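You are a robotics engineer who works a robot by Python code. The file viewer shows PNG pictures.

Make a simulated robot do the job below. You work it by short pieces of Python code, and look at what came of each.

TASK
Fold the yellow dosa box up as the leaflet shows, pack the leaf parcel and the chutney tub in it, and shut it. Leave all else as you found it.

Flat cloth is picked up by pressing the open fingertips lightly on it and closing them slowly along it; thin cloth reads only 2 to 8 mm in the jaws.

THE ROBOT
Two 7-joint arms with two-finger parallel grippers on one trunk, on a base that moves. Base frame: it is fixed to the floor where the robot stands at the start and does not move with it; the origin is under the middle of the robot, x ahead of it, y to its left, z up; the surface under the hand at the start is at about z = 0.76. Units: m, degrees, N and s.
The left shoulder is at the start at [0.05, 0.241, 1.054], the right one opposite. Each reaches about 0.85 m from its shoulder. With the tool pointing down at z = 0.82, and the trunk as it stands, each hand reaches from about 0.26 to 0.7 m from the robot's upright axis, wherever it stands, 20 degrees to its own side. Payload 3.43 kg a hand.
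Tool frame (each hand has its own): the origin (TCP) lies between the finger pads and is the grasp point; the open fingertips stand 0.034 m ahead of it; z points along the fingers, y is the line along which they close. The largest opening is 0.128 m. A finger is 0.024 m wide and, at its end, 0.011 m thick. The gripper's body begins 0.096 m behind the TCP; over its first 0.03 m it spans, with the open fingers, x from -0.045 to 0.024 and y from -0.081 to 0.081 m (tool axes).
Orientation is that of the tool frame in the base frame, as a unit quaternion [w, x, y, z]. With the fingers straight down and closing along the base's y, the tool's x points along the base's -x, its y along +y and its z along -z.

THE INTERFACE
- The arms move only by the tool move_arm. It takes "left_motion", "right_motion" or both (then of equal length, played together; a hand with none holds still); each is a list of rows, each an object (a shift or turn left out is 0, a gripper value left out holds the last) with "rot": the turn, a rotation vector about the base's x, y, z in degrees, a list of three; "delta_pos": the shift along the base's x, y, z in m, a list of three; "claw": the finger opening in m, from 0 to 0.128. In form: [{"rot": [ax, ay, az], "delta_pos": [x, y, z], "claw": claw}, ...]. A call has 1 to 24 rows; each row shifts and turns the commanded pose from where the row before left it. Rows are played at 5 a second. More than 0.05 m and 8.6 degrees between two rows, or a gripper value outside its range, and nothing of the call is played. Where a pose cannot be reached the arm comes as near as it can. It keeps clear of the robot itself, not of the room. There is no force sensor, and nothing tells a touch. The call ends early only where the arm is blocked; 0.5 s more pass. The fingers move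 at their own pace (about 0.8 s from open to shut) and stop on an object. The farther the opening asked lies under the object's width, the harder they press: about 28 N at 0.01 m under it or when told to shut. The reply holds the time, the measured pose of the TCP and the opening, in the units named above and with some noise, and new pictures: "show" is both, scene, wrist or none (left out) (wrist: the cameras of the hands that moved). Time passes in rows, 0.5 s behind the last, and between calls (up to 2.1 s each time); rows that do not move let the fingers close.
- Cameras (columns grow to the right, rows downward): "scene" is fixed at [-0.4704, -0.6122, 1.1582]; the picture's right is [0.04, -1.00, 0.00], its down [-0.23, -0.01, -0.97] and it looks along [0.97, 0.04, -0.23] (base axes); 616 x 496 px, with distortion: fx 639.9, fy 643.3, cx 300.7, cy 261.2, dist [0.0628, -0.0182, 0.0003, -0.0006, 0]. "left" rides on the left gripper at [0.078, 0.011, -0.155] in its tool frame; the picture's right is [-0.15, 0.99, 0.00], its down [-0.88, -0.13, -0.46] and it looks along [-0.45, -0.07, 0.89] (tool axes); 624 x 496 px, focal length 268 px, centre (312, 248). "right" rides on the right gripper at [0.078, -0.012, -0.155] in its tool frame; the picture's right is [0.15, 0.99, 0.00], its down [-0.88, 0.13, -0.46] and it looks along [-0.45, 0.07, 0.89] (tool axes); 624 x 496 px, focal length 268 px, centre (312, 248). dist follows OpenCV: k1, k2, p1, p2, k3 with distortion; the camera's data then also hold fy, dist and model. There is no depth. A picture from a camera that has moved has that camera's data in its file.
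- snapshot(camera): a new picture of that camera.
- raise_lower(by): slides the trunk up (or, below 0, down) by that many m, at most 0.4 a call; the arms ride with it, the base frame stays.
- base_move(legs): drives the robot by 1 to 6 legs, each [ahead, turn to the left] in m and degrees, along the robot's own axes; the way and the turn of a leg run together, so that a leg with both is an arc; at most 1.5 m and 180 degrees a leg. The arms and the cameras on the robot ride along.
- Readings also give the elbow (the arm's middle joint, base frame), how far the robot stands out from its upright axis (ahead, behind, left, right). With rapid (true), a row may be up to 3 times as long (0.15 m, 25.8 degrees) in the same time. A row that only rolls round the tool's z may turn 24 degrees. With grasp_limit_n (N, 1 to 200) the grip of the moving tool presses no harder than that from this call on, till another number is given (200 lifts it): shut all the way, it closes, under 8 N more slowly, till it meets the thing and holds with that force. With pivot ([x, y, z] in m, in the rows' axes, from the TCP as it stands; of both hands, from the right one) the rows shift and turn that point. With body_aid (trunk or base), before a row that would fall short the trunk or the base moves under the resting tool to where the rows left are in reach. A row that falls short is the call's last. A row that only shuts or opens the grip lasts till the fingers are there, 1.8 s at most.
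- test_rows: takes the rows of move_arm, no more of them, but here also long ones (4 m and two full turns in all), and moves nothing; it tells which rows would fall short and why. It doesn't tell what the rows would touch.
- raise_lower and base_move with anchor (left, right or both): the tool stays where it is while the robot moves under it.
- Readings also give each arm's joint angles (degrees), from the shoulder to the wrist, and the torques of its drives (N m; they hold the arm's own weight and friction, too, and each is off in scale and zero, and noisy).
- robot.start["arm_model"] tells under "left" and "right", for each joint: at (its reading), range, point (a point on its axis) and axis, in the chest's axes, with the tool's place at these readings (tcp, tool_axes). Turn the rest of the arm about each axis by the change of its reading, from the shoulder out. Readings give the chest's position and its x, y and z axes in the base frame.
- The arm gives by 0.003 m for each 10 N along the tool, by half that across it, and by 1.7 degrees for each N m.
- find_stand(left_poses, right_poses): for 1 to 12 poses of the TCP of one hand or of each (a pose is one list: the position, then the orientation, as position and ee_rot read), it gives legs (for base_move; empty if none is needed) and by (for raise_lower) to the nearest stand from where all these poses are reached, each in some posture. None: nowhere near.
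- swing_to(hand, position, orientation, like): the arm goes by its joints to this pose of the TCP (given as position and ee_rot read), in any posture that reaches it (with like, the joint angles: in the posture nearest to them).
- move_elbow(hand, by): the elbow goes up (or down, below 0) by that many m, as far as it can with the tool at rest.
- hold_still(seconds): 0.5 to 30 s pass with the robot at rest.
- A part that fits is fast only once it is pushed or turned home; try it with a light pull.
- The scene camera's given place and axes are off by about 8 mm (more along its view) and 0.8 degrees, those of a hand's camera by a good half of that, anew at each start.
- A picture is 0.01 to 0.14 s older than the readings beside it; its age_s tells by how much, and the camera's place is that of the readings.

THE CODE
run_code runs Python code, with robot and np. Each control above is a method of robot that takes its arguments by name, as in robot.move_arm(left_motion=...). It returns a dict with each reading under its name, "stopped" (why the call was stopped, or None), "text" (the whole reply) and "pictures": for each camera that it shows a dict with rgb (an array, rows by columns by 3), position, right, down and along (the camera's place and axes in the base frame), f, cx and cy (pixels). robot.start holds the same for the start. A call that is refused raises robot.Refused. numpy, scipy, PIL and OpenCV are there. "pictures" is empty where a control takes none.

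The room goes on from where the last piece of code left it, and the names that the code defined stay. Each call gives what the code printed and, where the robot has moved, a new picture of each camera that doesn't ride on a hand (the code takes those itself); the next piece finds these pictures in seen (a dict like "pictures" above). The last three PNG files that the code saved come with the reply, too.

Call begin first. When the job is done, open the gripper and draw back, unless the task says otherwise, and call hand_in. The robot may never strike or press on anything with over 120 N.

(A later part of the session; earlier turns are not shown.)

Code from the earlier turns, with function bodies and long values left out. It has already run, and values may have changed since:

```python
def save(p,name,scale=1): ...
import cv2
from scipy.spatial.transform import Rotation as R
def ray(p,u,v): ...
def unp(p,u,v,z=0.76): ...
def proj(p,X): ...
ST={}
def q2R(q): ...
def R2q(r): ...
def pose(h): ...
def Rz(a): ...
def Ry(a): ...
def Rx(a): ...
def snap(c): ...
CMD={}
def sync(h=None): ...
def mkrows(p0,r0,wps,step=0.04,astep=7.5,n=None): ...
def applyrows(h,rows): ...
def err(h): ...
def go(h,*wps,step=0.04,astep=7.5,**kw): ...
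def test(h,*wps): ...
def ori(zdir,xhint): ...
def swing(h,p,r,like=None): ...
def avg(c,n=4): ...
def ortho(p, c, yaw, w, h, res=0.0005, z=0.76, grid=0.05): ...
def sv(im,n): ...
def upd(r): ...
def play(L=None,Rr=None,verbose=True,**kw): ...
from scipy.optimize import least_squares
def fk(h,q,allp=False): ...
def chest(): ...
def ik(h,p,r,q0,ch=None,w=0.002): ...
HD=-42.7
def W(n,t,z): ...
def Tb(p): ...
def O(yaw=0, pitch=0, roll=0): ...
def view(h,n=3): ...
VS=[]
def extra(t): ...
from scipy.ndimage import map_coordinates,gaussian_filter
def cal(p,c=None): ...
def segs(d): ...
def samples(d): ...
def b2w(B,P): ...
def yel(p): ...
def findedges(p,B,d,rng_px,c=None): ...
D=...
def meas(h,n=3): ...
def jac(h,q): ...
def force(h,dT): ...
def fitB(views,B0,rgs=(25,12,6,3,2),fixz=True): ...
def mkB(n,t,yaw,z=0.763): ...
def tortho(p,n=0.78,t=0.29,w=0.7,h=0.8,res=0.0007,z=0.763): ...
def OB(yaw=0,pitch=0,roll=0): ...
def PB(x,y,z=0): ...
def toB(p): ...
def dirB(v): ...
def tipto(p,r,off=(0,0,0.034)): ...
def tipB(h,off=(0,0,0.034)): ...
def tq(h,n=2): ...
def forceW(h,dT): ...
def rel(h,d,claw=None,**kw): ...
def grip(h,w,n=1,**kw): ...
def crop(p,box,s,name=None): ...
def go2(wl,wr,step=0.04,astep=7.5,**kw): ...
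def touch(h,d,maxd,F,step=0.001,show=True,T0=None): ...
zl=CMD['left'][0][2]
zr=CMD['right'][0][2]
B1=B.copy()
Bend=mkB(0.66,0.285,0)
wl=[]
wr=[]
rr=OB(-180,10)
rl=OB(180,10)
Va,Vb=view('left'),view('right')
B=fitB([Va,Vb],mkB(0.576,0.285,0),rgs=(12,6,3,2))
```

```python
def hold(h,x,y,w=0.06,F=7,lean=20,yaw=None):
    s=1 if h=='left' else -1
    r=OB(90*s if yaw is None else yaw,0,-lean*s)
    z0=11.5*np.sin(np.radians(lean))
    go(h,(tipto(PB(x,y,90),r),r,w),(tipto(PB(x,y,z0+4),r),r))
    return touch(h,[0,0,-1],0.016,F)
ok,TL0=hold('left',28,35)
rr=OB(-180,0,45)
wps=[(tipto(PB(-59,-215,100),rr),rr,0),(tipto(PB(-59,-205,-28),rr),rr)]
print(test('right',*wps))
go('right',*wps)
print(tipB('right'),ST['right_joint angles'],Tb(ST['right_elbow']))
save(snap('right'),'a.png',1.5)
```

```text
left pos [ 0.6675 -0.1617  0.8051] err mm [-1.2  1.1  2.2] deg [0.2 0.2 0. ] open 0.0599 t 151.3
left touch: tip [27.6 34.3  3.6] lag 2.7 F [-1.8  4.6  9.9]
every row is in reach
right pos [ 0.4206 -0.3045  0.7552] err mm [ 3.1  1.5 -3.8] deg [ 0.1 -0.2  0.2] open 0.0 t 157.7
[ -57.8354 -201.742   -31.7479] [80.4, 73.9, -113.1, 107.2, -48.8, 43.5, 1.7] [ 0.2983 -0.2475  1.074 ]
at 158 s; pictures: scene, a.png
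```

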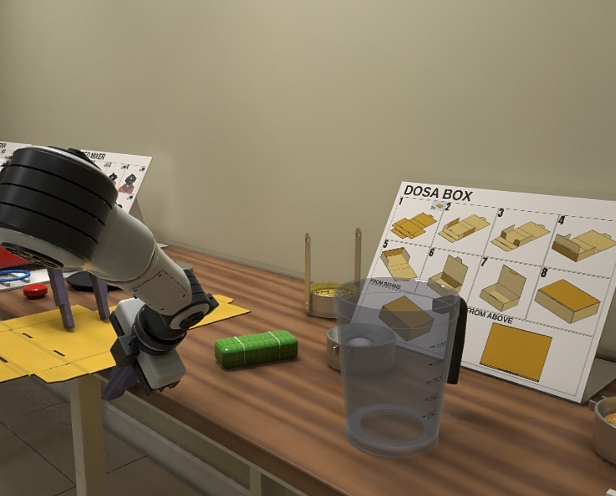

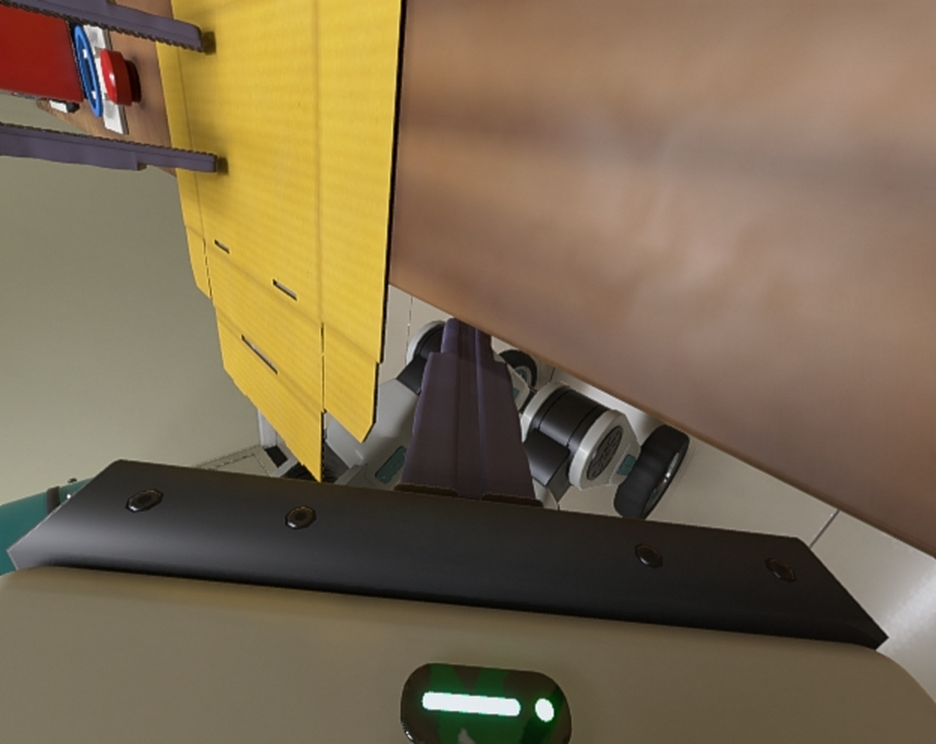

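```python
def sidearc(s,phis,rho=48,X=-59):
    r=OB(180,0,-45*s);w=[]
    for ph in phis:
        a=np.radians(ph);cy=111.5+rho*np.cos(a)+7.8;cz=-1+rho*np.sin(a)-7.8
        w.append((tipto(PB(X,s*cy,cz),r),r))
    return w
TR0=tq('right',3)
go('right',*sidearc(-1,[-25]),step=0.01)
for ph in ([-15,-5,5],[15,25],[35,45]):
    go('right',*sidearc(-1,ph),step=0.01);print(ph,Rz(-B[2]).apply(forceW('right',tq('right')-TR0)).round(1))
sv(np.hstack([snap('left')['rgb'],snap('right')['rgb']]),'a.png')
```

```text
right pos [ 0.4481 -0.276   0.7587] err mm [ 1.9 -1.   0.7] deg [ 0.  -0.1  0.1] open 0.0 t 159.0
right pos [ 0.4457 -0.2767  0.7801] err mm [ 2.4  1.5 -2.3] deg [-0.2  0.1  0.1] open 0.0 t 160.0
[-15, -5, 5] [-1.  -1.  -2.3]
right pos [ 0.4469 -0.2758  0.7983] err mm [ 0.7 -0.8 -0.2] deg [-0.2 -0.   0.1] open 0.0 t 160.7
[15, 25] [-0.6 -1.7 -2.3]
right pos [ 0.4526 -0.2683  0.8128] err mm [-0.1 -0.3  0.6] deg [-0.2  0.1  0.1] open 0.0 t 161.6
[35, 45] [-4.4 -7.6  1.5]
at 162 s; pictures: scene, a.png
```

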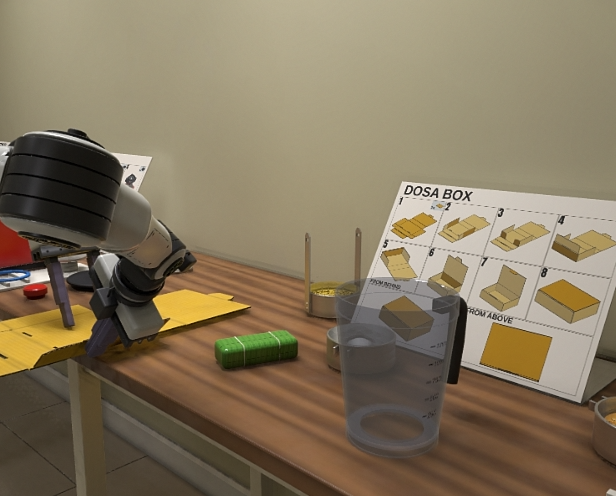

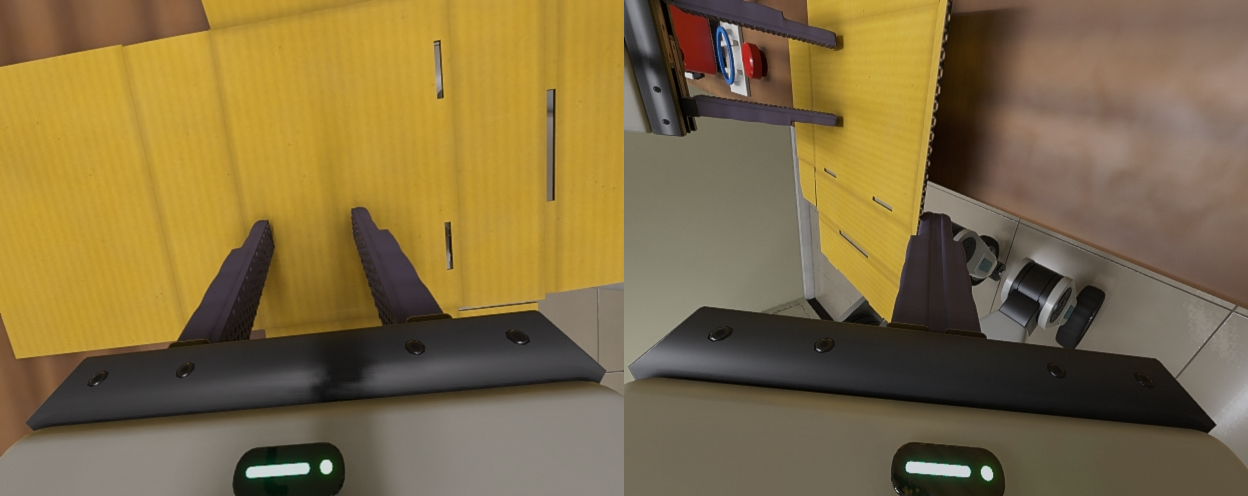

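```python
go('right',*sidearc(-1,[55,65,75,85,95,102]),step=0.01)
a=snap('right')
go('right',*sidearc(-1,[90,75,60,45]),step=0.01)
rel('right',[0,-30,10])
b=view('right');sv(np.hstack([a['rgb'],b['rgb']]),'a.png')
```

```text
right pos [ 0.4822 -0.2359  0.8239] err mm [-0.3 -0.1 -1.3] deg [-0.2  0.   0.2] open 0.0 t 163.3
right pos [ 0.4548 -0.2674  0.8129] err mm [2.1 0.6 0.7] deg [ 0.  -0.1  0.1] open 0.0 t 165.1
right pos [ 0.4349 -0.2887  0.8228] err mm [2.6 1.3 0.6] deg [ 0.  -0.1  0.1] open 0.0 t 165.8
at 166 s; pictures: scene, a.png
```

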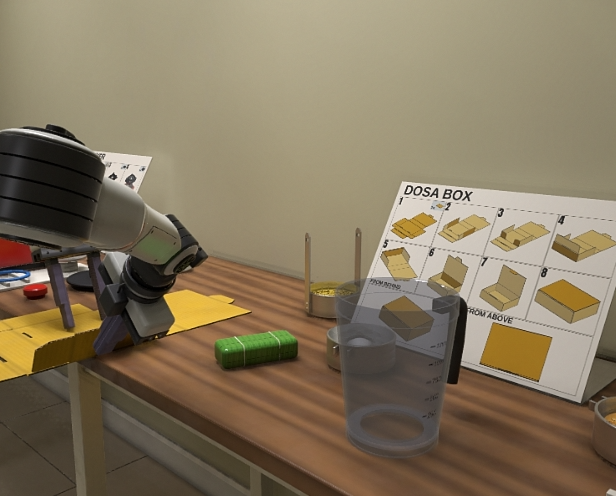

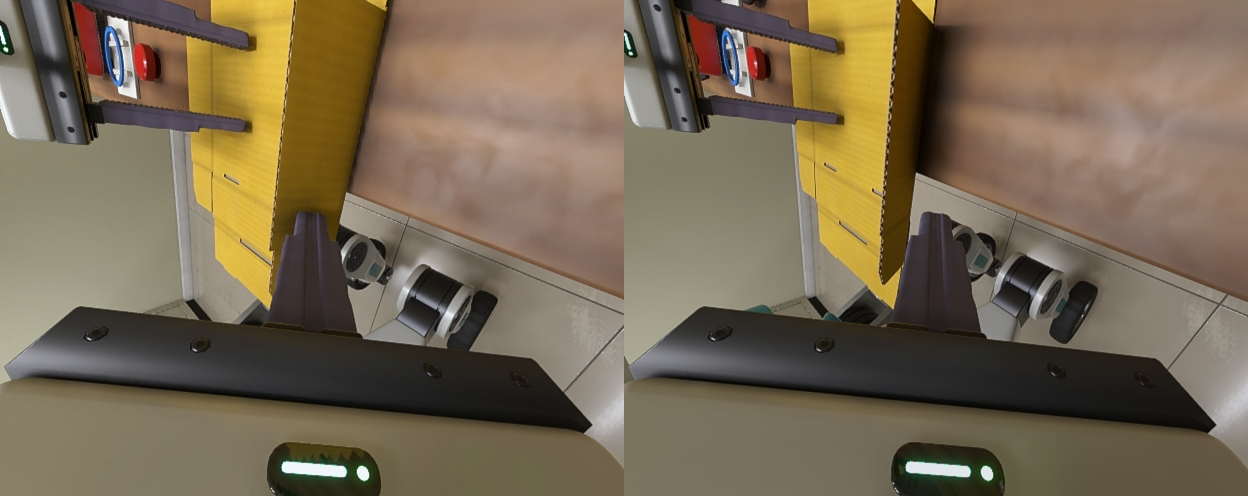

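```python
Bflat=np.array([0.7642,-0.323,-12.6137,0.7636])
def prof(p,x0,x1,y0,y1,axis):
    xs=np.arange(x0,x1,0.25);ys=np.arange(y0,y1,0.25);XX,YY=np.meshgrid(xs,ys)
    px=proj(cal(p),b2w(Bflat,np.c_[XX.ravel(),YY.ravel()]));v=map_coordinates(p['rgb'][...,1].astype(float),[px[:,1],px[:,0]],order=1,cval=np.nan).reshape(XX.shape)
    v[v<90]=np.nan
    return (xs,np.nanmean(v,0)) if axis==0 else (ys,np.nanmean(v,1))
import warnings;warnings.filterwarnings('ignore')
im=np.full((900,1500,3),255,np.uint8)
row=0
for k in(1,7,9,14,11,3):
    xs,v=prof(VS[k],-225,335,-100,-45,0) 
    pts=np.c_[(xs+225)*2.6,row*140+120-(v-np.nanmedian(v)+30)*2];pts=pts[~np.isnan(pts[:,1])]
    cv2.polylines(im,[pts.astype(np.int32)],False,(0,0,0));row+=1
    g=gaussian_filter(np.nan_to_num(v,nan=np.nanmedian(v)),3)
    print(k,[float(xs[(xs>a)&(xs<b)][g[(xs>a)&(xs<b)].argmin()]) for a,b in((-156,-148),(-147,-138),(-86,-78),(70,86),(136,152))],end=' ')
    for a,b in((104,119),(-119,-104)):
        ys,v=prof(VS[k],-60,60,a,b,1);print(ys[np.nanargmin(v)] if not np.isnan(v).all() else None,end=' ')
    for a,b in((120,165),(-165,-120)):
        ys,v=prof(VS[k],-88,-70,a,b,0);print(ys[np.nanargmin(v)] if not np.isnan(v).all() else None,end=' ')
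    print()
for x in range(-220,340,20): cv2.putText(im,str(x),(int((x+225)*2.6)-10,890),0,0.4,(255,0,0));cv2.line(im,(int((x+225)*2.6),0),(int((x+225)*2.6),875),(220,220,255))
sv(im,'a.png')
sv(ortho(cal(VS[14]),b2w(Bflat,[[-140,-60]])[0],Bflat[2],0.28,0.18,0.0002,0.7636,0.01),'b.png')
```

```text
1 [-152.75, -143.25, -82.75, 79.0, 143.5] 112.75 -109.5 -78.5 -78.25 
7 [-153.75, -144.25, -83.25, 78.5, 143.0] 110.75 -111.75 -78.0 -78.75 
9 [-152.5, -143.0, -82.5, 78.5, 142.75] 111.25 -110.25 -77.75 -78.0 
14 [-151.75, -142.25, -81.0, 81.25, 145.5] 112.75 -110.5 -76.0 -76.5 
11 [-153.0, -143.25, -82.5, 79.5, 144.0] 110.5 -111.75 -77.25 -78.0 
3 [-153.0, -143.25, -82.75, 78.75, 143.25] 111.5 -110.0 -77.5 -78.5
at 166 s; pictures: a.png, b.png
```

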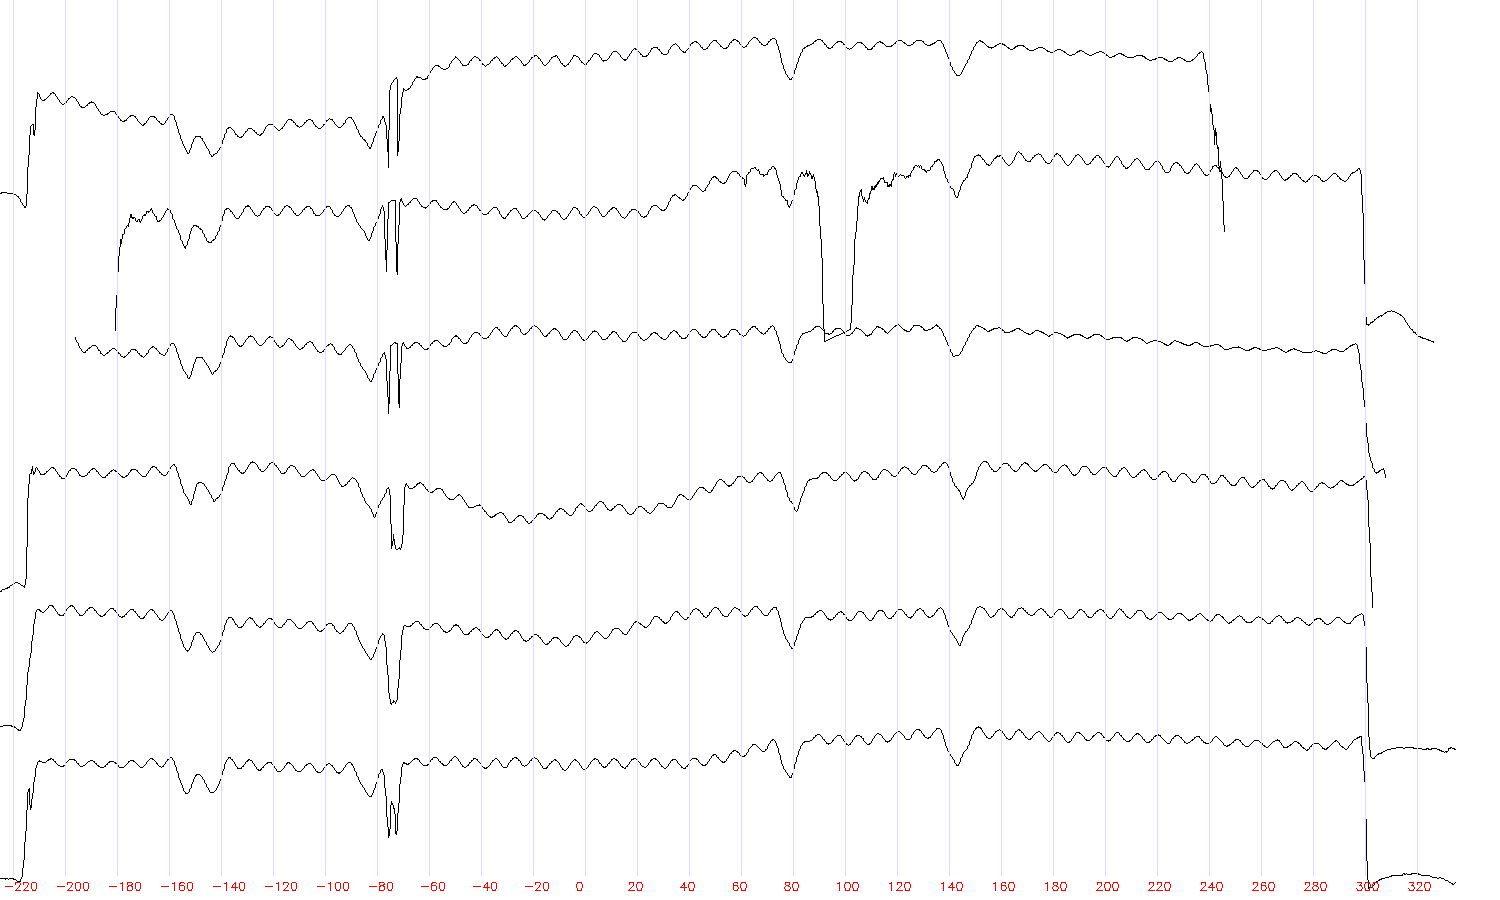

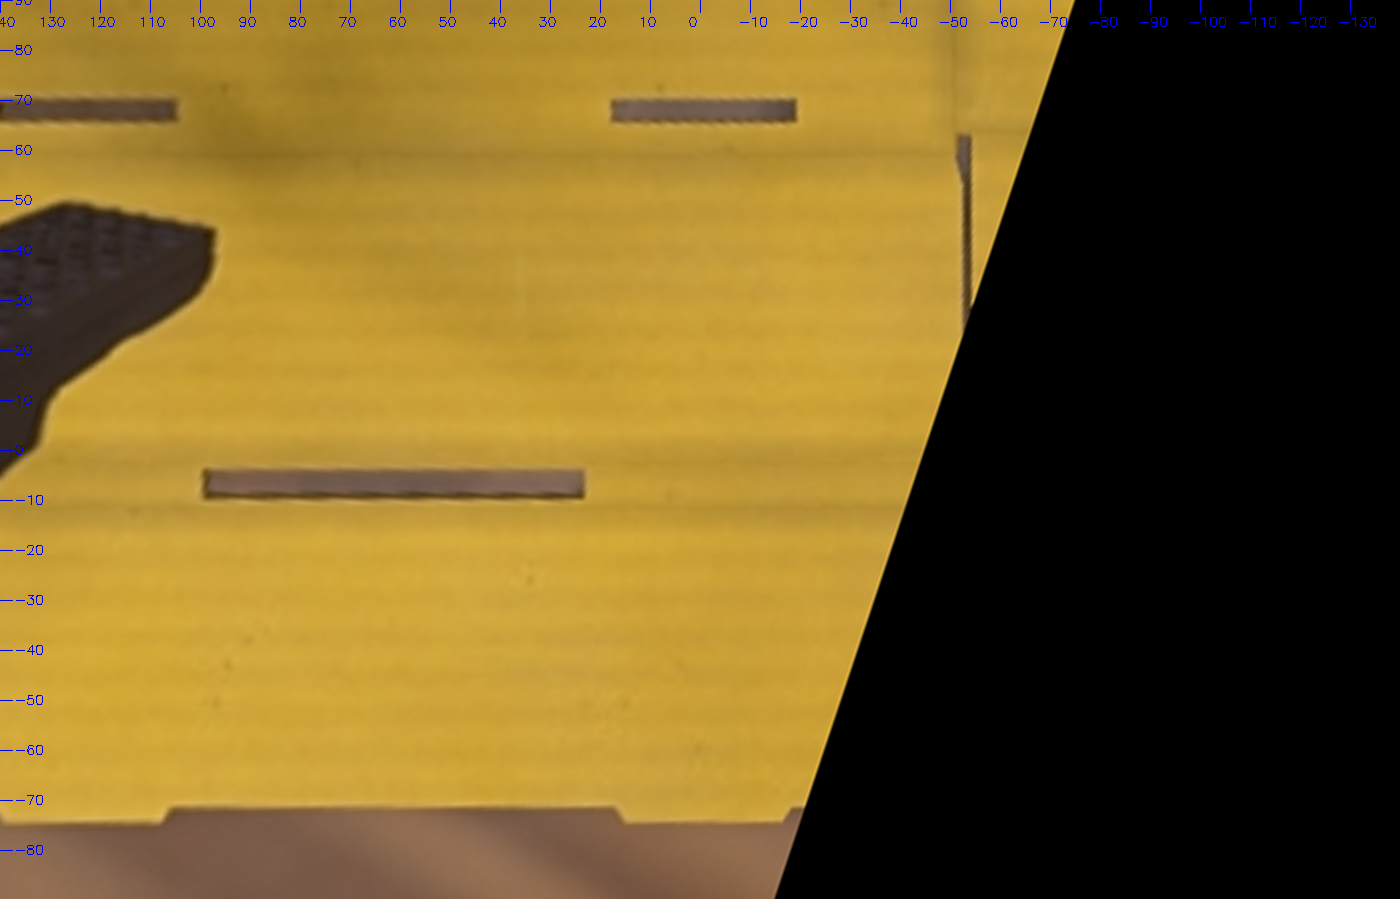

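```python
A=dict(L=0,R=0,eL=0,eR=0,F=0,Br=0,I=0,K=0,Ld=0,T=0)
def hinge(axis,pt,ang):
    M=np.eye(4);Rm=R.from_rotvec(np.array(axis,float)*ang,degrees=True).as_matrix();M[:3,:3]=Rm;p=np.array(pt,float);M[:3,3]=p-Rm@p;return M
def frames(A):
    z=-1.5;T={'floor':np.eye(4)}
    T['L']=hinge([1,0,0],[0,111,z],A['L']);T['R']=hinge([-1,0,0],[0,-111,z],A['R'])
    T['eL']=T['L']@hinge([0,1,0],[-78,0,z],A['eL']);T['eR']=T['R']@hinge([0,1,0],[-78,0,z],A['eR'])
    T['F']=hinge([0,1,0],[-82.5,0,z],A['F']);T['Br']=T['F']@hinge([0,1,0],[-143.2,0,z],A['Br']);T['I']=T['Br']@hinge([0,1,0],[-152.8,0,z],A['I'])
    T['K']=hinge([0,-1,0],[79,0,z],A['K']);T['Ld']=T['K']@hinge([0,-1,0],[143.4,0,z],A['Ld']);T['T']=T['Ld']@hinge([0,-1,0],[300.6,0,z],A['T'])
    return T
def rect(x0,x1,y0,y1): return [(x0,y0),(x1,y0),(x1,y1),(x0,y1)]
ear=[(-78,114),(-78,170.4),(-118,170.4),(-137.8,162),(-137.8,114)]
POLY={'floor':[rect(-82.5,79,-111,111),rect(-75.8,-71.1,43,79.7),rect(-75.8,-71.1,-43,-79.7)],'L':[rect(-78,77.5,111,173.7)],'R':[rect(-78,77.5,-111,-173.7)],
 'eL':[ear],'eR':[[(x,-y) for x,y in ear]],'F':[rect(-143.2,-82.5,-112,112)],'Br':[rect(-152.8,-143.2,-107.5,107.5),rect(-150.7,-144.6,-38,38)],
 'I':[[(-152.8,107.5),(-211.5,107.5),(-211.5,79),(-214.4,77),(-214.4,46),(-211.5,44),(-211.5,-44),(-214.4,-46),(-214.4,-77),(-211.5,-79),(-211.5,-107.5),(-152.8,-107.5)]],
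 'K':[rect(79,143.4,-111.2,111.2)],'Ld':[rect(143.4,300.6,-112.8,112.8)],'T':[[(300.6,34),(316,34),(328.3,25),(328.3,-25),(316,-34),(300.6,-34)]]}
def ptB(name,x,y,z=-1.5,AA=None): return (frames(AA or A)[name]@[x,y,z,1])[:3]
def overlay(p,s=2,AA=None,BB=None,only=None,box=None):
    q=cal(p);im=cv2.resize(p['rgb'],None,fx=s,fy=s,interpolation=cv2.INTER_CUBIC);T=frames(AA or A);BB=B if BB is None else BB
    for k,pl in POLY.items():
        if only and k not in only: continue
        for poly in pl:
            P=np.array(poly+poly[:1],float);P=np.vstack([np.linspace(a,b,12) for a,b in zip(P[:-1],P[1:])])
            X=b2w(BB,(T[k]@np.c_[P,np.full(len(P),-1.5),np.ones(len(P))].T).T[:,:3]);ok=(X-q['position'])@q['along']>0.02
            px=((proj(q,X)+.5)*s-.5)
            for i in range(len(px)-1):
                if ok[i] and ok[i+1] and np.abs(px[i:i+2]).max()<2e4: cv2.line(im,tuple((px[i]*8).astype(int)),tuple((px[i+1]*8).astype(int)),(0,60,255),1,cv2.LINE_AA,3)
    if box: im=im[int(box[1]*s):int(box[3]*s),int(box[0]*s):int(box[2]*s)]
    return im
def solve(obs,free,fitpose=False):
    # obs: (picture, panel, x, y, u, v) points; or (picture, panel, (x0,y0),(x1,y1), u, v) pixel on a line
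    global B
    def un(x):
        AA=dict(A);AA.update(zip(free,x));BB=B.copy()
        if fitpose: BB[:3]+=x[len(free):]*[.001,.001,1]
        return AA,BB
    def f(x):
        AA,BB=un(x);r=[]
        for p,k,a,b,u,v in obs:
            q=cal(p)
            if np.ndim(a)==0: r+=list(proj(q,b2w(BB,ptB(k,a,b,AA=AA)))[0]-[u,v])
            else:
                o,d=ray(q,u,v);e=b2w(BB,[ptB(k,*a,AA=AA),ptB(k,*b,AA=AA)]);n=np.cross(e[0]-o,e[1]-o);r.append(q['f']*d@n/np.linalg.norm(n))
        return np.array(r)
    s=least_squares(f,np.r_[[A[k] for k in free],[0,0,0] if fitpose else []].astype(float))
    AA,B=un(s.x);A.update({k:round(float(v),1) for k,v in AA.items()});print(dict(zip(free,s.x.round(1))),s.x[len(free):].round(1),'res',s.fun.round(1))
A['R']=100;a['h']='right'
top=((-78,-173.7),(77.5,-173.7))
solve([(a,'R',*top,293,30),(a,'R',*top,277,200)],['R']);ia=overlay(a,1.5)
solve([(b,'R',*top,897-624,30),(b,'R',*top,885-624,200)],['R'])
sv(np.hstack([ia,overlay(b,1.5)]),'a.png')
```

```text
Traceback (most recent call last):
  File "code33", line 48, in <module>
    A['R']=100;a['h']='right'
               ~^^^^^
TypeError: 'int' object does not support item assignment
at 166 s; pictures: none, as the robot has not moved
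```

```python
b=view('right');A['R']=80
top=((-78,-173.7),(77.5,-173.7))
solve([(b,'R',*top,897-624,30),(b,'R',*top,885-624,200)],['R'])
sv(overlay(b,2),'a.png')
```

```text
{'R': np.float64(58.0)} [] res [ 0.1 -0.1]
at 166 s; pictures: a.png
```

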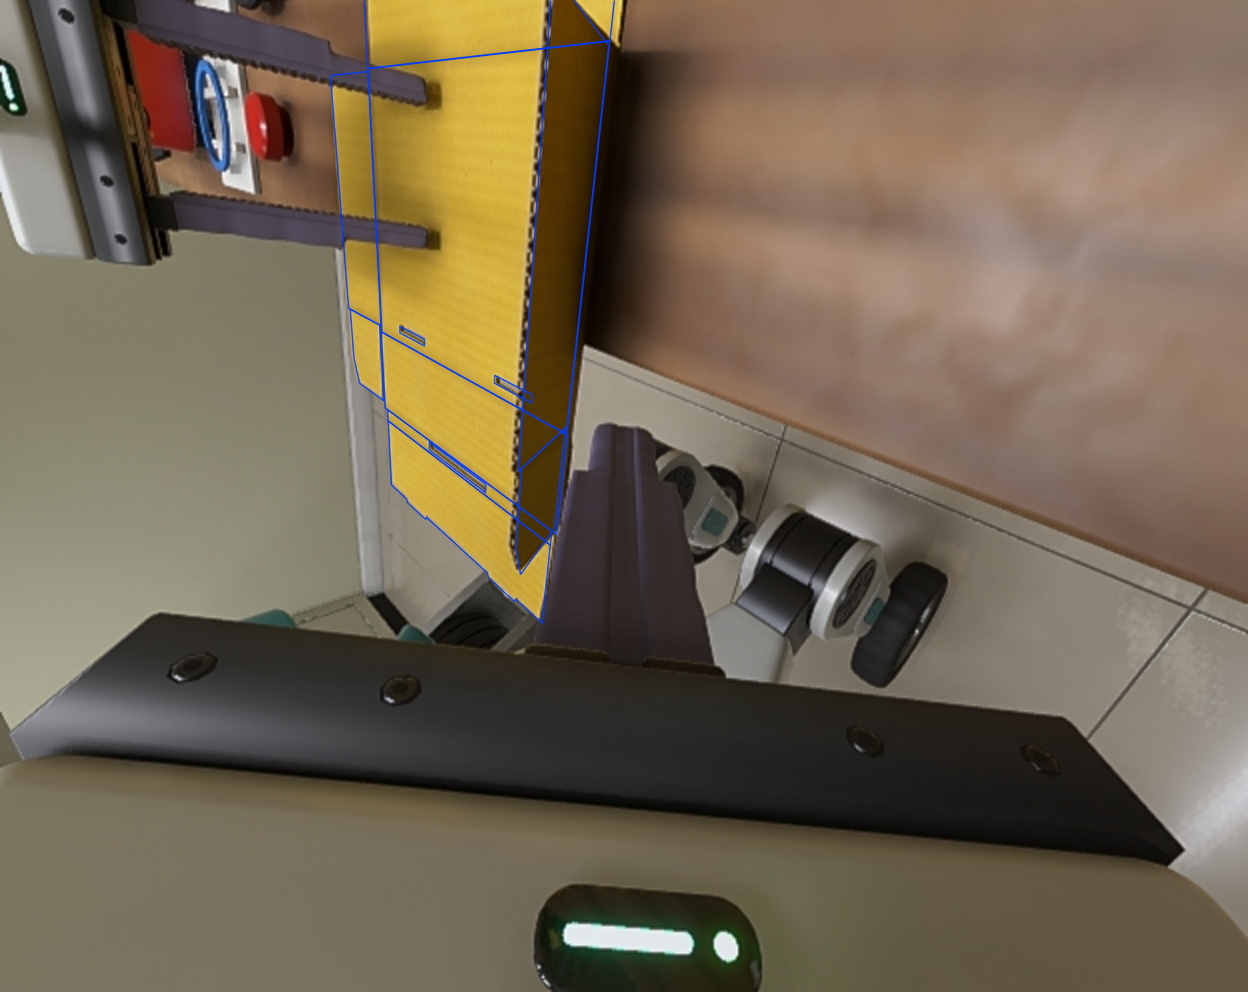

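```python
def sidearc(s,phis,rho=48,X=-59,lean=45):
    r=OB(180,0,-lean*s);w=[];l=np.radians(lean)
    for ph in phis:
        a=np.radians(ph);cy=111+rho*np.cos(a)+11*np.cos(l);cz=-1.5+rho*np.sin(a)-11*np.sin(l)
        w.append((tipto(PB(X,s*cy,cz),r),r))
    return w
go('right',*sidearc(-1,[45],X=-30,lean=35))
go('right',*sidearc(-1,[55,70,85,100,112,124,134],X=-30,lean=35),step=0.012)
upd(robot.hold_still(seconds=1.5));a=view('right')
go('right',*sidearc(-1,[120,105,90,75,60],X=-30,lean=35),step=0.012)
b=view('right')
A['R']=136;ia=overlay(a,1.5,only=['R','eR','floor']);A['R']=88
sv(np.hstack([ia,overlay(b,1.5,only=['R','eR','floor'])]),'a.png')
```

```text
right pos [ 0.4795 -0.2855  0.8175] err mm [ 2.9 -0.6  0.5] deg [0.  0.1 0.3] open 0.0 t 166.6
right pos [ 0.5226 -0.236   0.8183] err mm [ 0.3 -0.5  0.7] deg [0.  0.1 0.3] open 0.0 t 169.0
right pos [ 0.4838 -0.2769  0.8245] err mm [ 0.5  0.7 -0.1] deg [-0.   0.   0.3] open 0.0 t 172.7
at 173 s; pictures: scene, a.png
```

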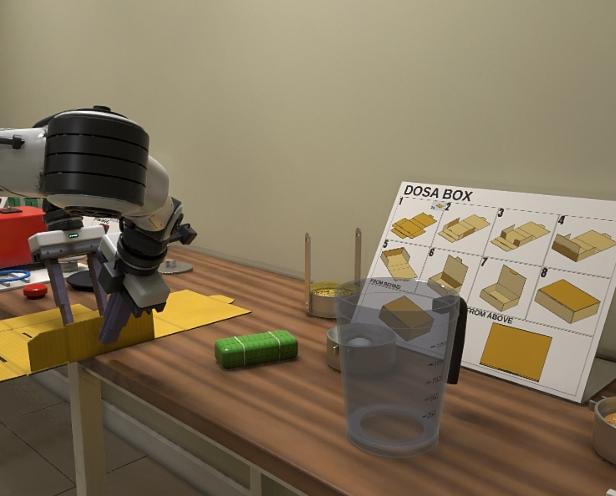

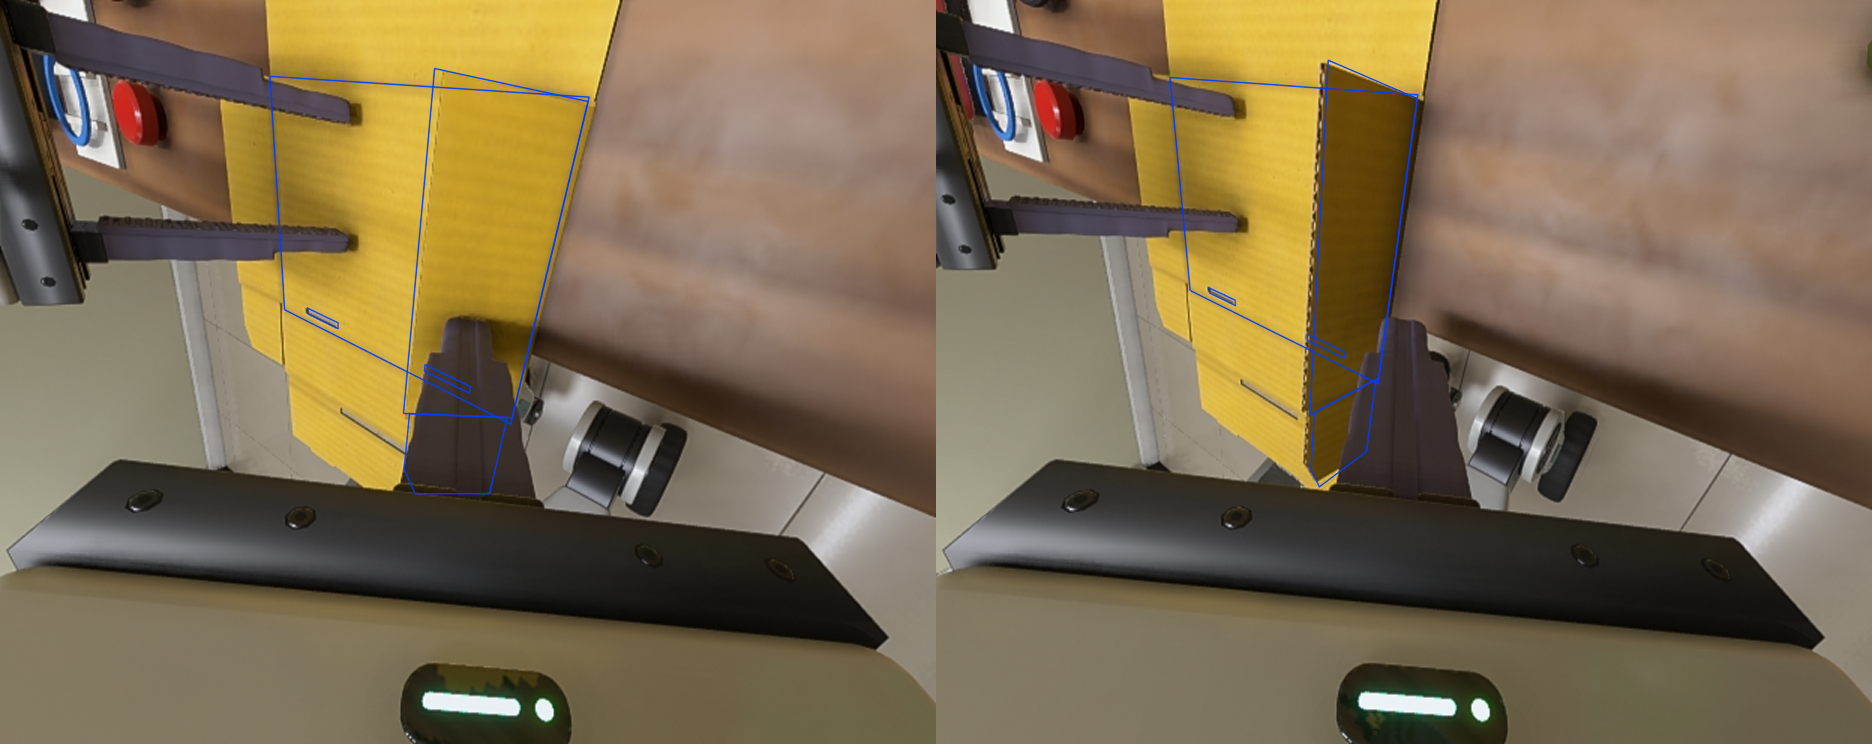

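```python
A['R']=90.5
rel('right',[0,-25,70])
rel('left',[0,0,30])
rl=OB(180,0,-45)
go('left',(tipto(PB(0,150,110),OB(135,0,-30)),OB(135,0,-30),0),(tipto(PB(-59,215,100),rl),rl))
ok,TR0=hold('right',28,-35)
Vr=view('right');B=fitB([Vr],B,rgs=(5,3,2))
go('left',(tipto(PB(-59,205,-26),rl),rl))
print(tipB('left'))
sv(np.hstack([overlay(view('left'),1.5),overlay(Vr,1.5)]),'a.png')
```

```text
right pos [ 0.4691 -0.2987  0.8951] err mm [ 2.7 -2.8  0.5] deg [0.  0.  0.1] open 0.0 t 173.6
left pos [ 0.6676 -0.1631  0.8235] err mm [-1.1 -0.3 -2.4] deg [0.3 0.1 0.1] open 0.0599 t 174.2
left pos [0.7323 0.0362 0.8863] err mm [-3.2 -1.3 -0.7] deg [-0.1  0.3  0.2] open 0.0 t 177.5
right pos [ 0.6091 -0.2305  0.8064] err mm [3.8 0.7 3.5] deg [-0.1  0.2  0.1] open 0.06 t 181.7
right touch: tip [ 28.7 -33.6   3.5] lag 3.6 F [-1.6 -2.   7.4]
B n,t [0.5749 0.2887] yaw -0.93 z 0.763 res 0.27 74
left pos [0.7307 0.0289 0.7598] err mm [-2.6 -0.1 -1.2] deg [-0.1  0.   0.1] open 0.0 t 186.8
[-60.7318 203.0846 -27.2123]
at 187 s; pictures: scene, a.png
```

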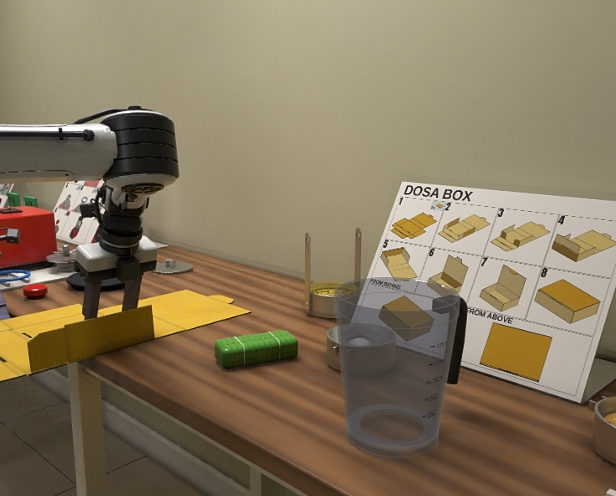

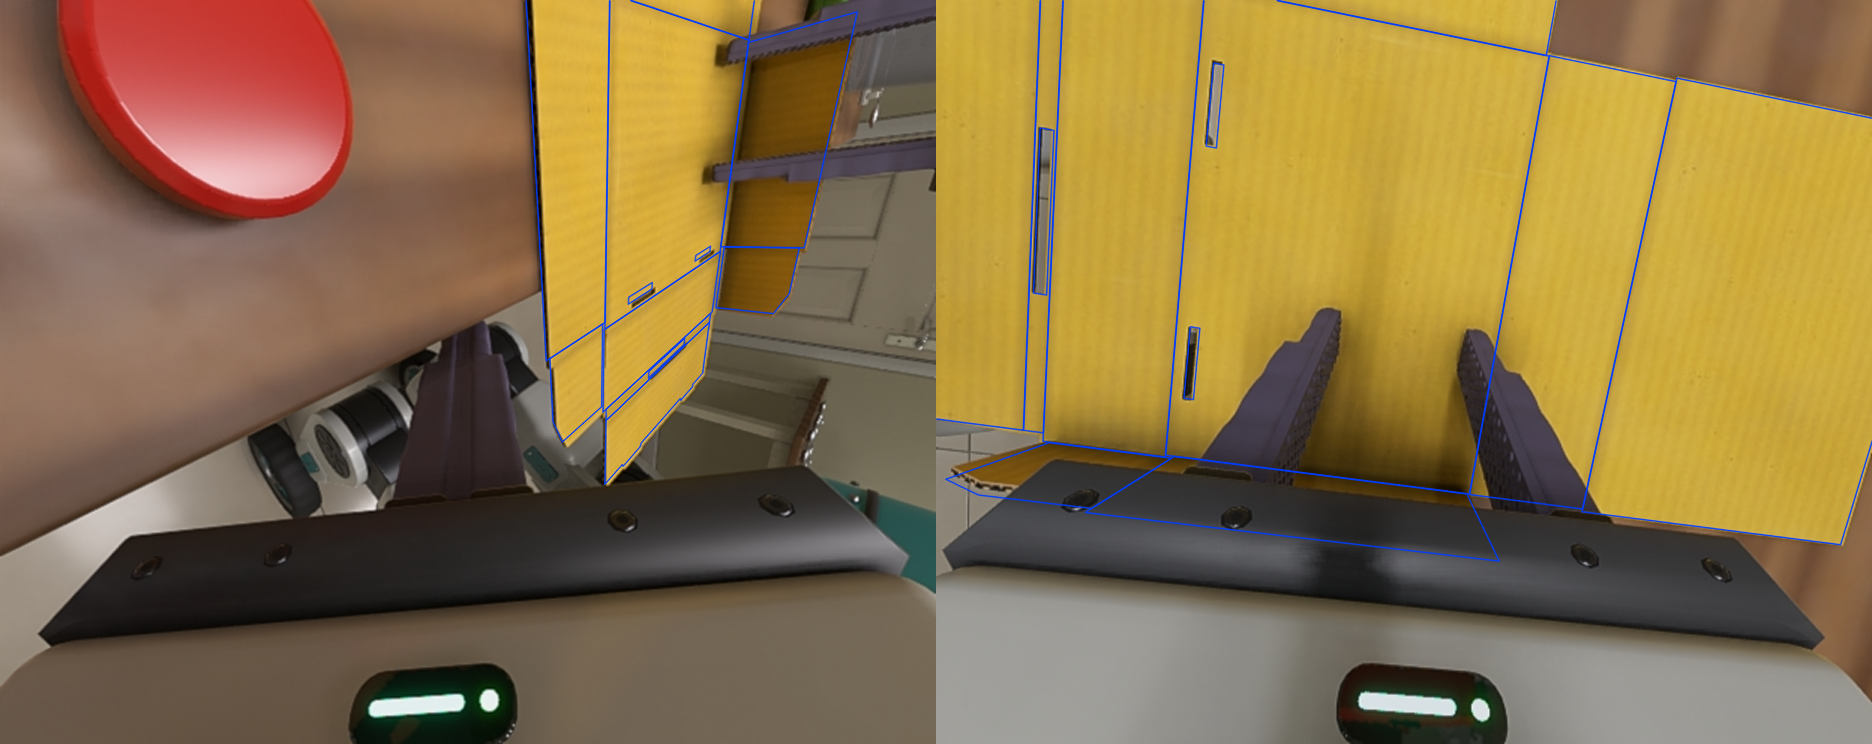

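```python
go('left',*sidearc(1,[-25,-15,-5,5,15,25,35,45,55,65]),step=0.01)
go('left',*sidearc(1,[45]),*sidearc(1,[30],X=-59),*sidearc(1,[30],X=-30,lean=45),step=0.012) if False else None
go('left',*sidearc(1,[80],X=-52,lean=40),*sidearc(1,[95],X=-46,lean=35),*sidearc(1,[110,122,134],X=-44,lean=35),step=0.012)
upd(robot.hold_still(seconds=1.5));a=view('left')
go('left',*sidearc(1,[120,105,90,75,60],X=-44,lean=35),step=0.012)
b=view('left')
A['L']=135;ia=overlay(a,1.5,only=['L','eL','floor']);A['L']=90
sv(np.hstack([ia,overlay(b,1.5,only=['L','eL','floor','R','eR'])]),'a.png')
```

```text
left pos [ 0.6874 -0.0169  0.8217] err mm [-0.7  2.   0.4] deg [ 0.3 -0.4  0. ] open 0.0 t 190.1
left pos [ 0.6595 -0.0689  0.8201] err mm [-0.1  1.6  2.5] deg [-0.  -0.  -0.2] open 0.0 t 192.0
left pos [ 0.6975 -0.0293  0.8236] err mm [-1.7 -0.3 -1. ] deg [-0.2  0.1 -0.1] open 0.0 t 195.8
at 196 s; pictures: scene, a.png
```

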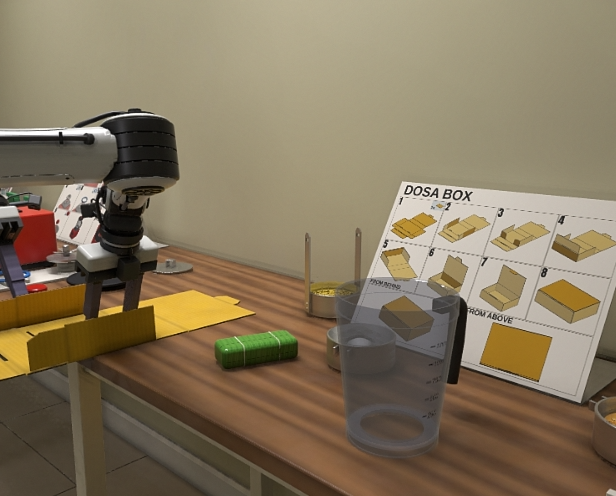

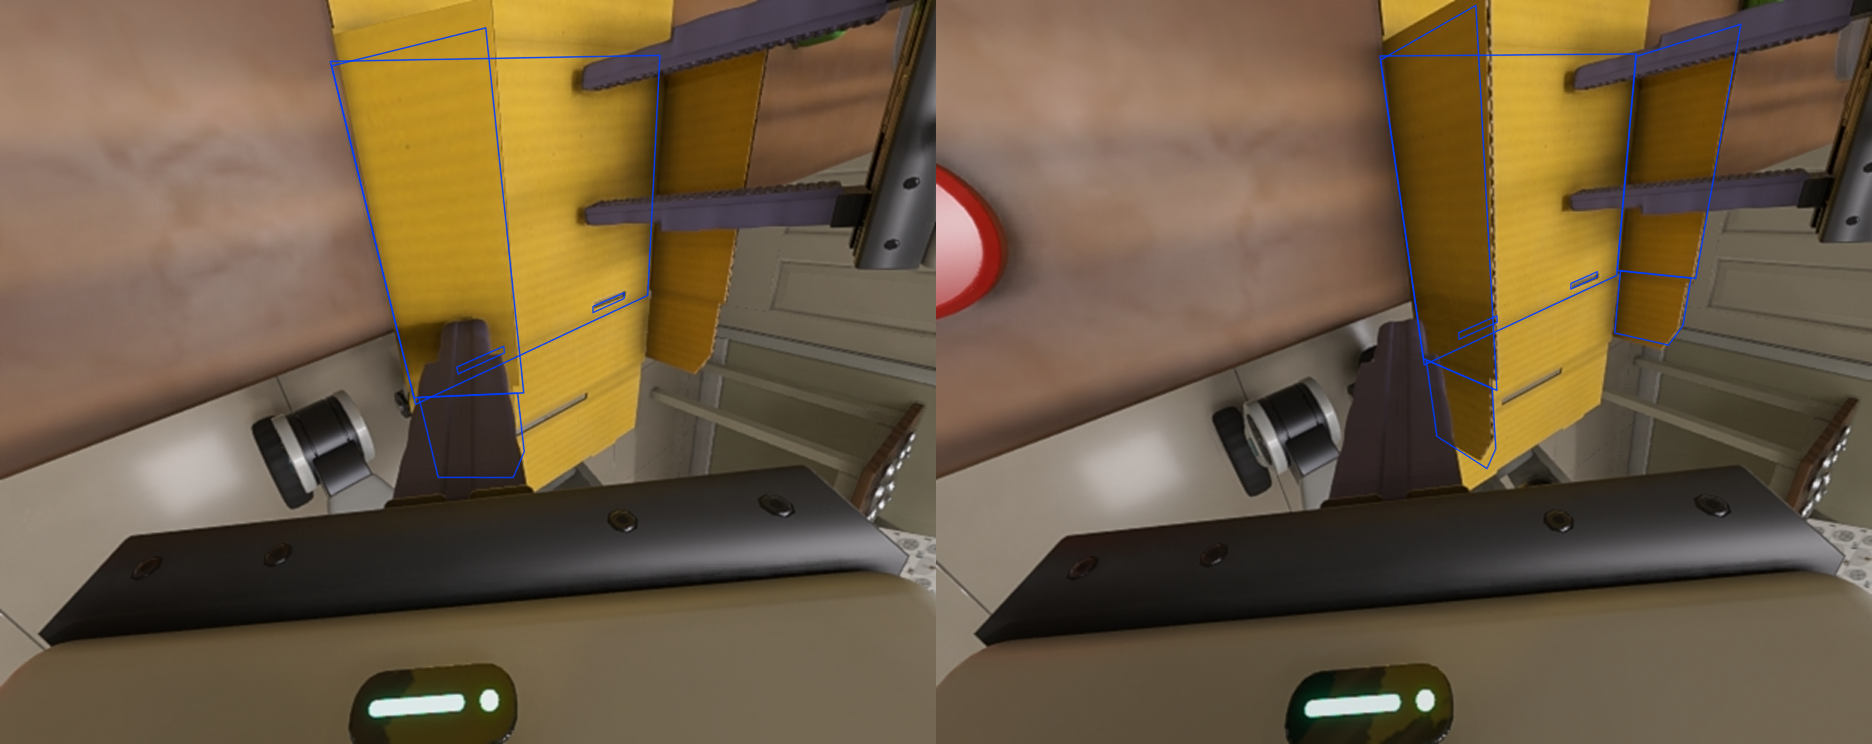

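```python
def fitB(views,B0,rgs=(8,5,3,2),use=lambda P:np.abs(P[:,1])<114):
    Bx=np.array(B0,float);P,N=samples(D);m=use(P)
    for rg in rgs:
        E=[findedges(p,Bx,D,rg) for p in views];E=[e[m[e[:,0].astype(int)]] for e in E]
        def f(x):
            b=np.r_[x[:3]*[.001,.001,1],Bx[3]]
            return np.r_[np.concatenate([((proj(cal(p),b2w(b,P[e[:,0].astype(int)]))-e[:,1:3])*e[:,3:]).sum(1) for p,e in zip(views,E) if len(e)]),0.02*(x-np.array(B0[:3])*[1000,1000,1])]
        s=least_squares(f,(Bx*[1000,1000,1,1000])[:3],loss='cauchy',f_scale=max(0.7,rg/4))
        Bx[:3]=s.x*np.array([.001,.001,1])
    print('B n,t',Tb([Bx[0],Bx[1],0])[:2],'yaw',round(Bx[2]-HD,2),'res',np.median(np.abs(s.fun)).round(2),len(s.fun))
    return Bx
Vr=view('right');B=fitB([Vr],B)
def eararc(s,angs,rho=40,z=9,hx=12,hy=15):
    r=OB(180);w=[]
    for th in angs:
        a=np.radians(th);u=np.array([-np.cos(a),-np.sin(a)]);m=np.array([-np.sin(a),np.cos(a)])
        h=abs(m[0])*hx+abs(m[1])*hy+1.5
        c=np.array([-78,111])+rho*u+h*m
        w.append((tipto(PB(c[0],s*c[1],z),r),r))
    return w
rel('left',[0,25,20])
w=eararc(1,[-15]);print(test('left',(w[0][0]+[0,0,0.04],w[0][1]),*eararc(1,range(-15,140,15))))
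go('left',(w[0][0]+dirB([0,0.015,0.04]),w[0][1]),*w)
sv(np.hstack([overlay(view('left'),1.5),overlay(Vr,1.5)]),'a.png')
```

```text
B n,t [0.5789 0.2873] yaw -3.05 res 0.34 66
left pos [ 0.7144 -0.0122  0.8441] err mm [-2.7 -0.6 -0.5] deg [-0.2  0.1 -0.1] open 0.0 t 196.5
every row is in reach
left pos [ 0.6427 -0.0041  0.8052] err mm [ 0.2 -0.2 -0.8] deg [ 0.2  0.1 -0. ] open 0.0 t 198.3
at 198 s; pictures: scene, a.png
```

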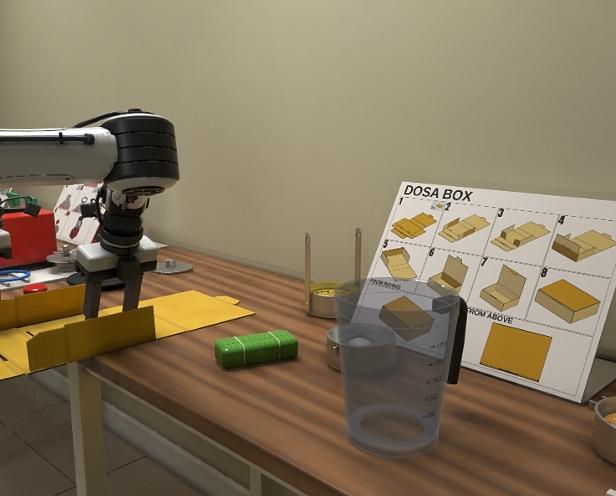

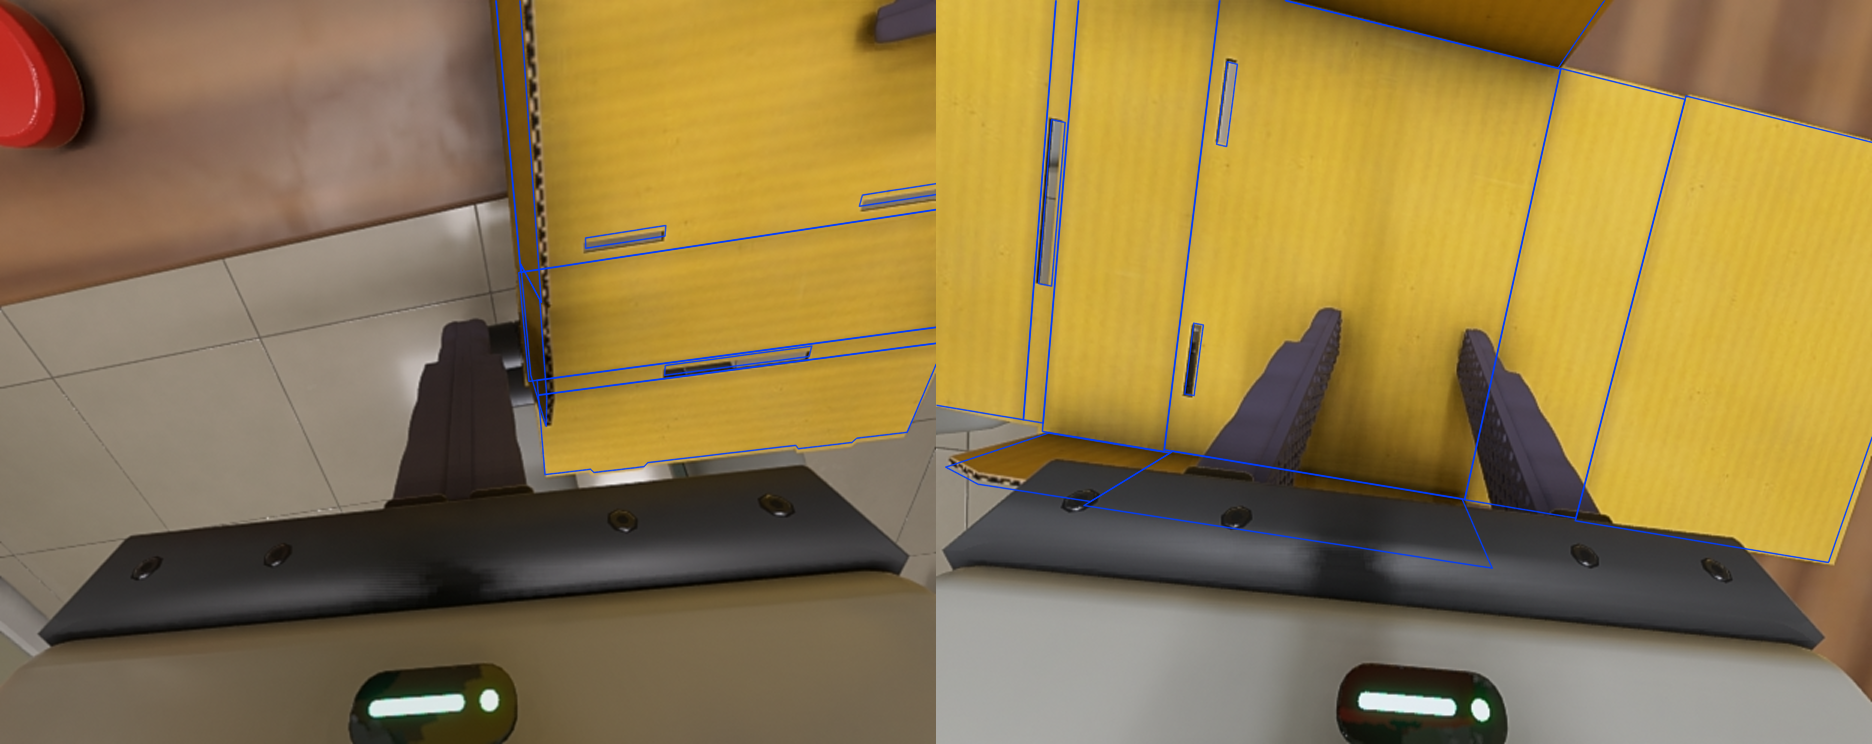

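```python
go('left',*eararc(1,[0,15,30,45,60,75]),step=0.01)
A['eL']=75
sv(np.hstack([overlay(view('left'),1.5),overlay(view('right'),1.5)]),'a.png')
```

```text
left pos [ 0.6023 -0.0507  0.8084] err mm [0.1 2.2 2.4] deg [ 0.8  0.  -0.1] open 0.0 t 201.0
at 201 s; pictures: scene, a.png
```

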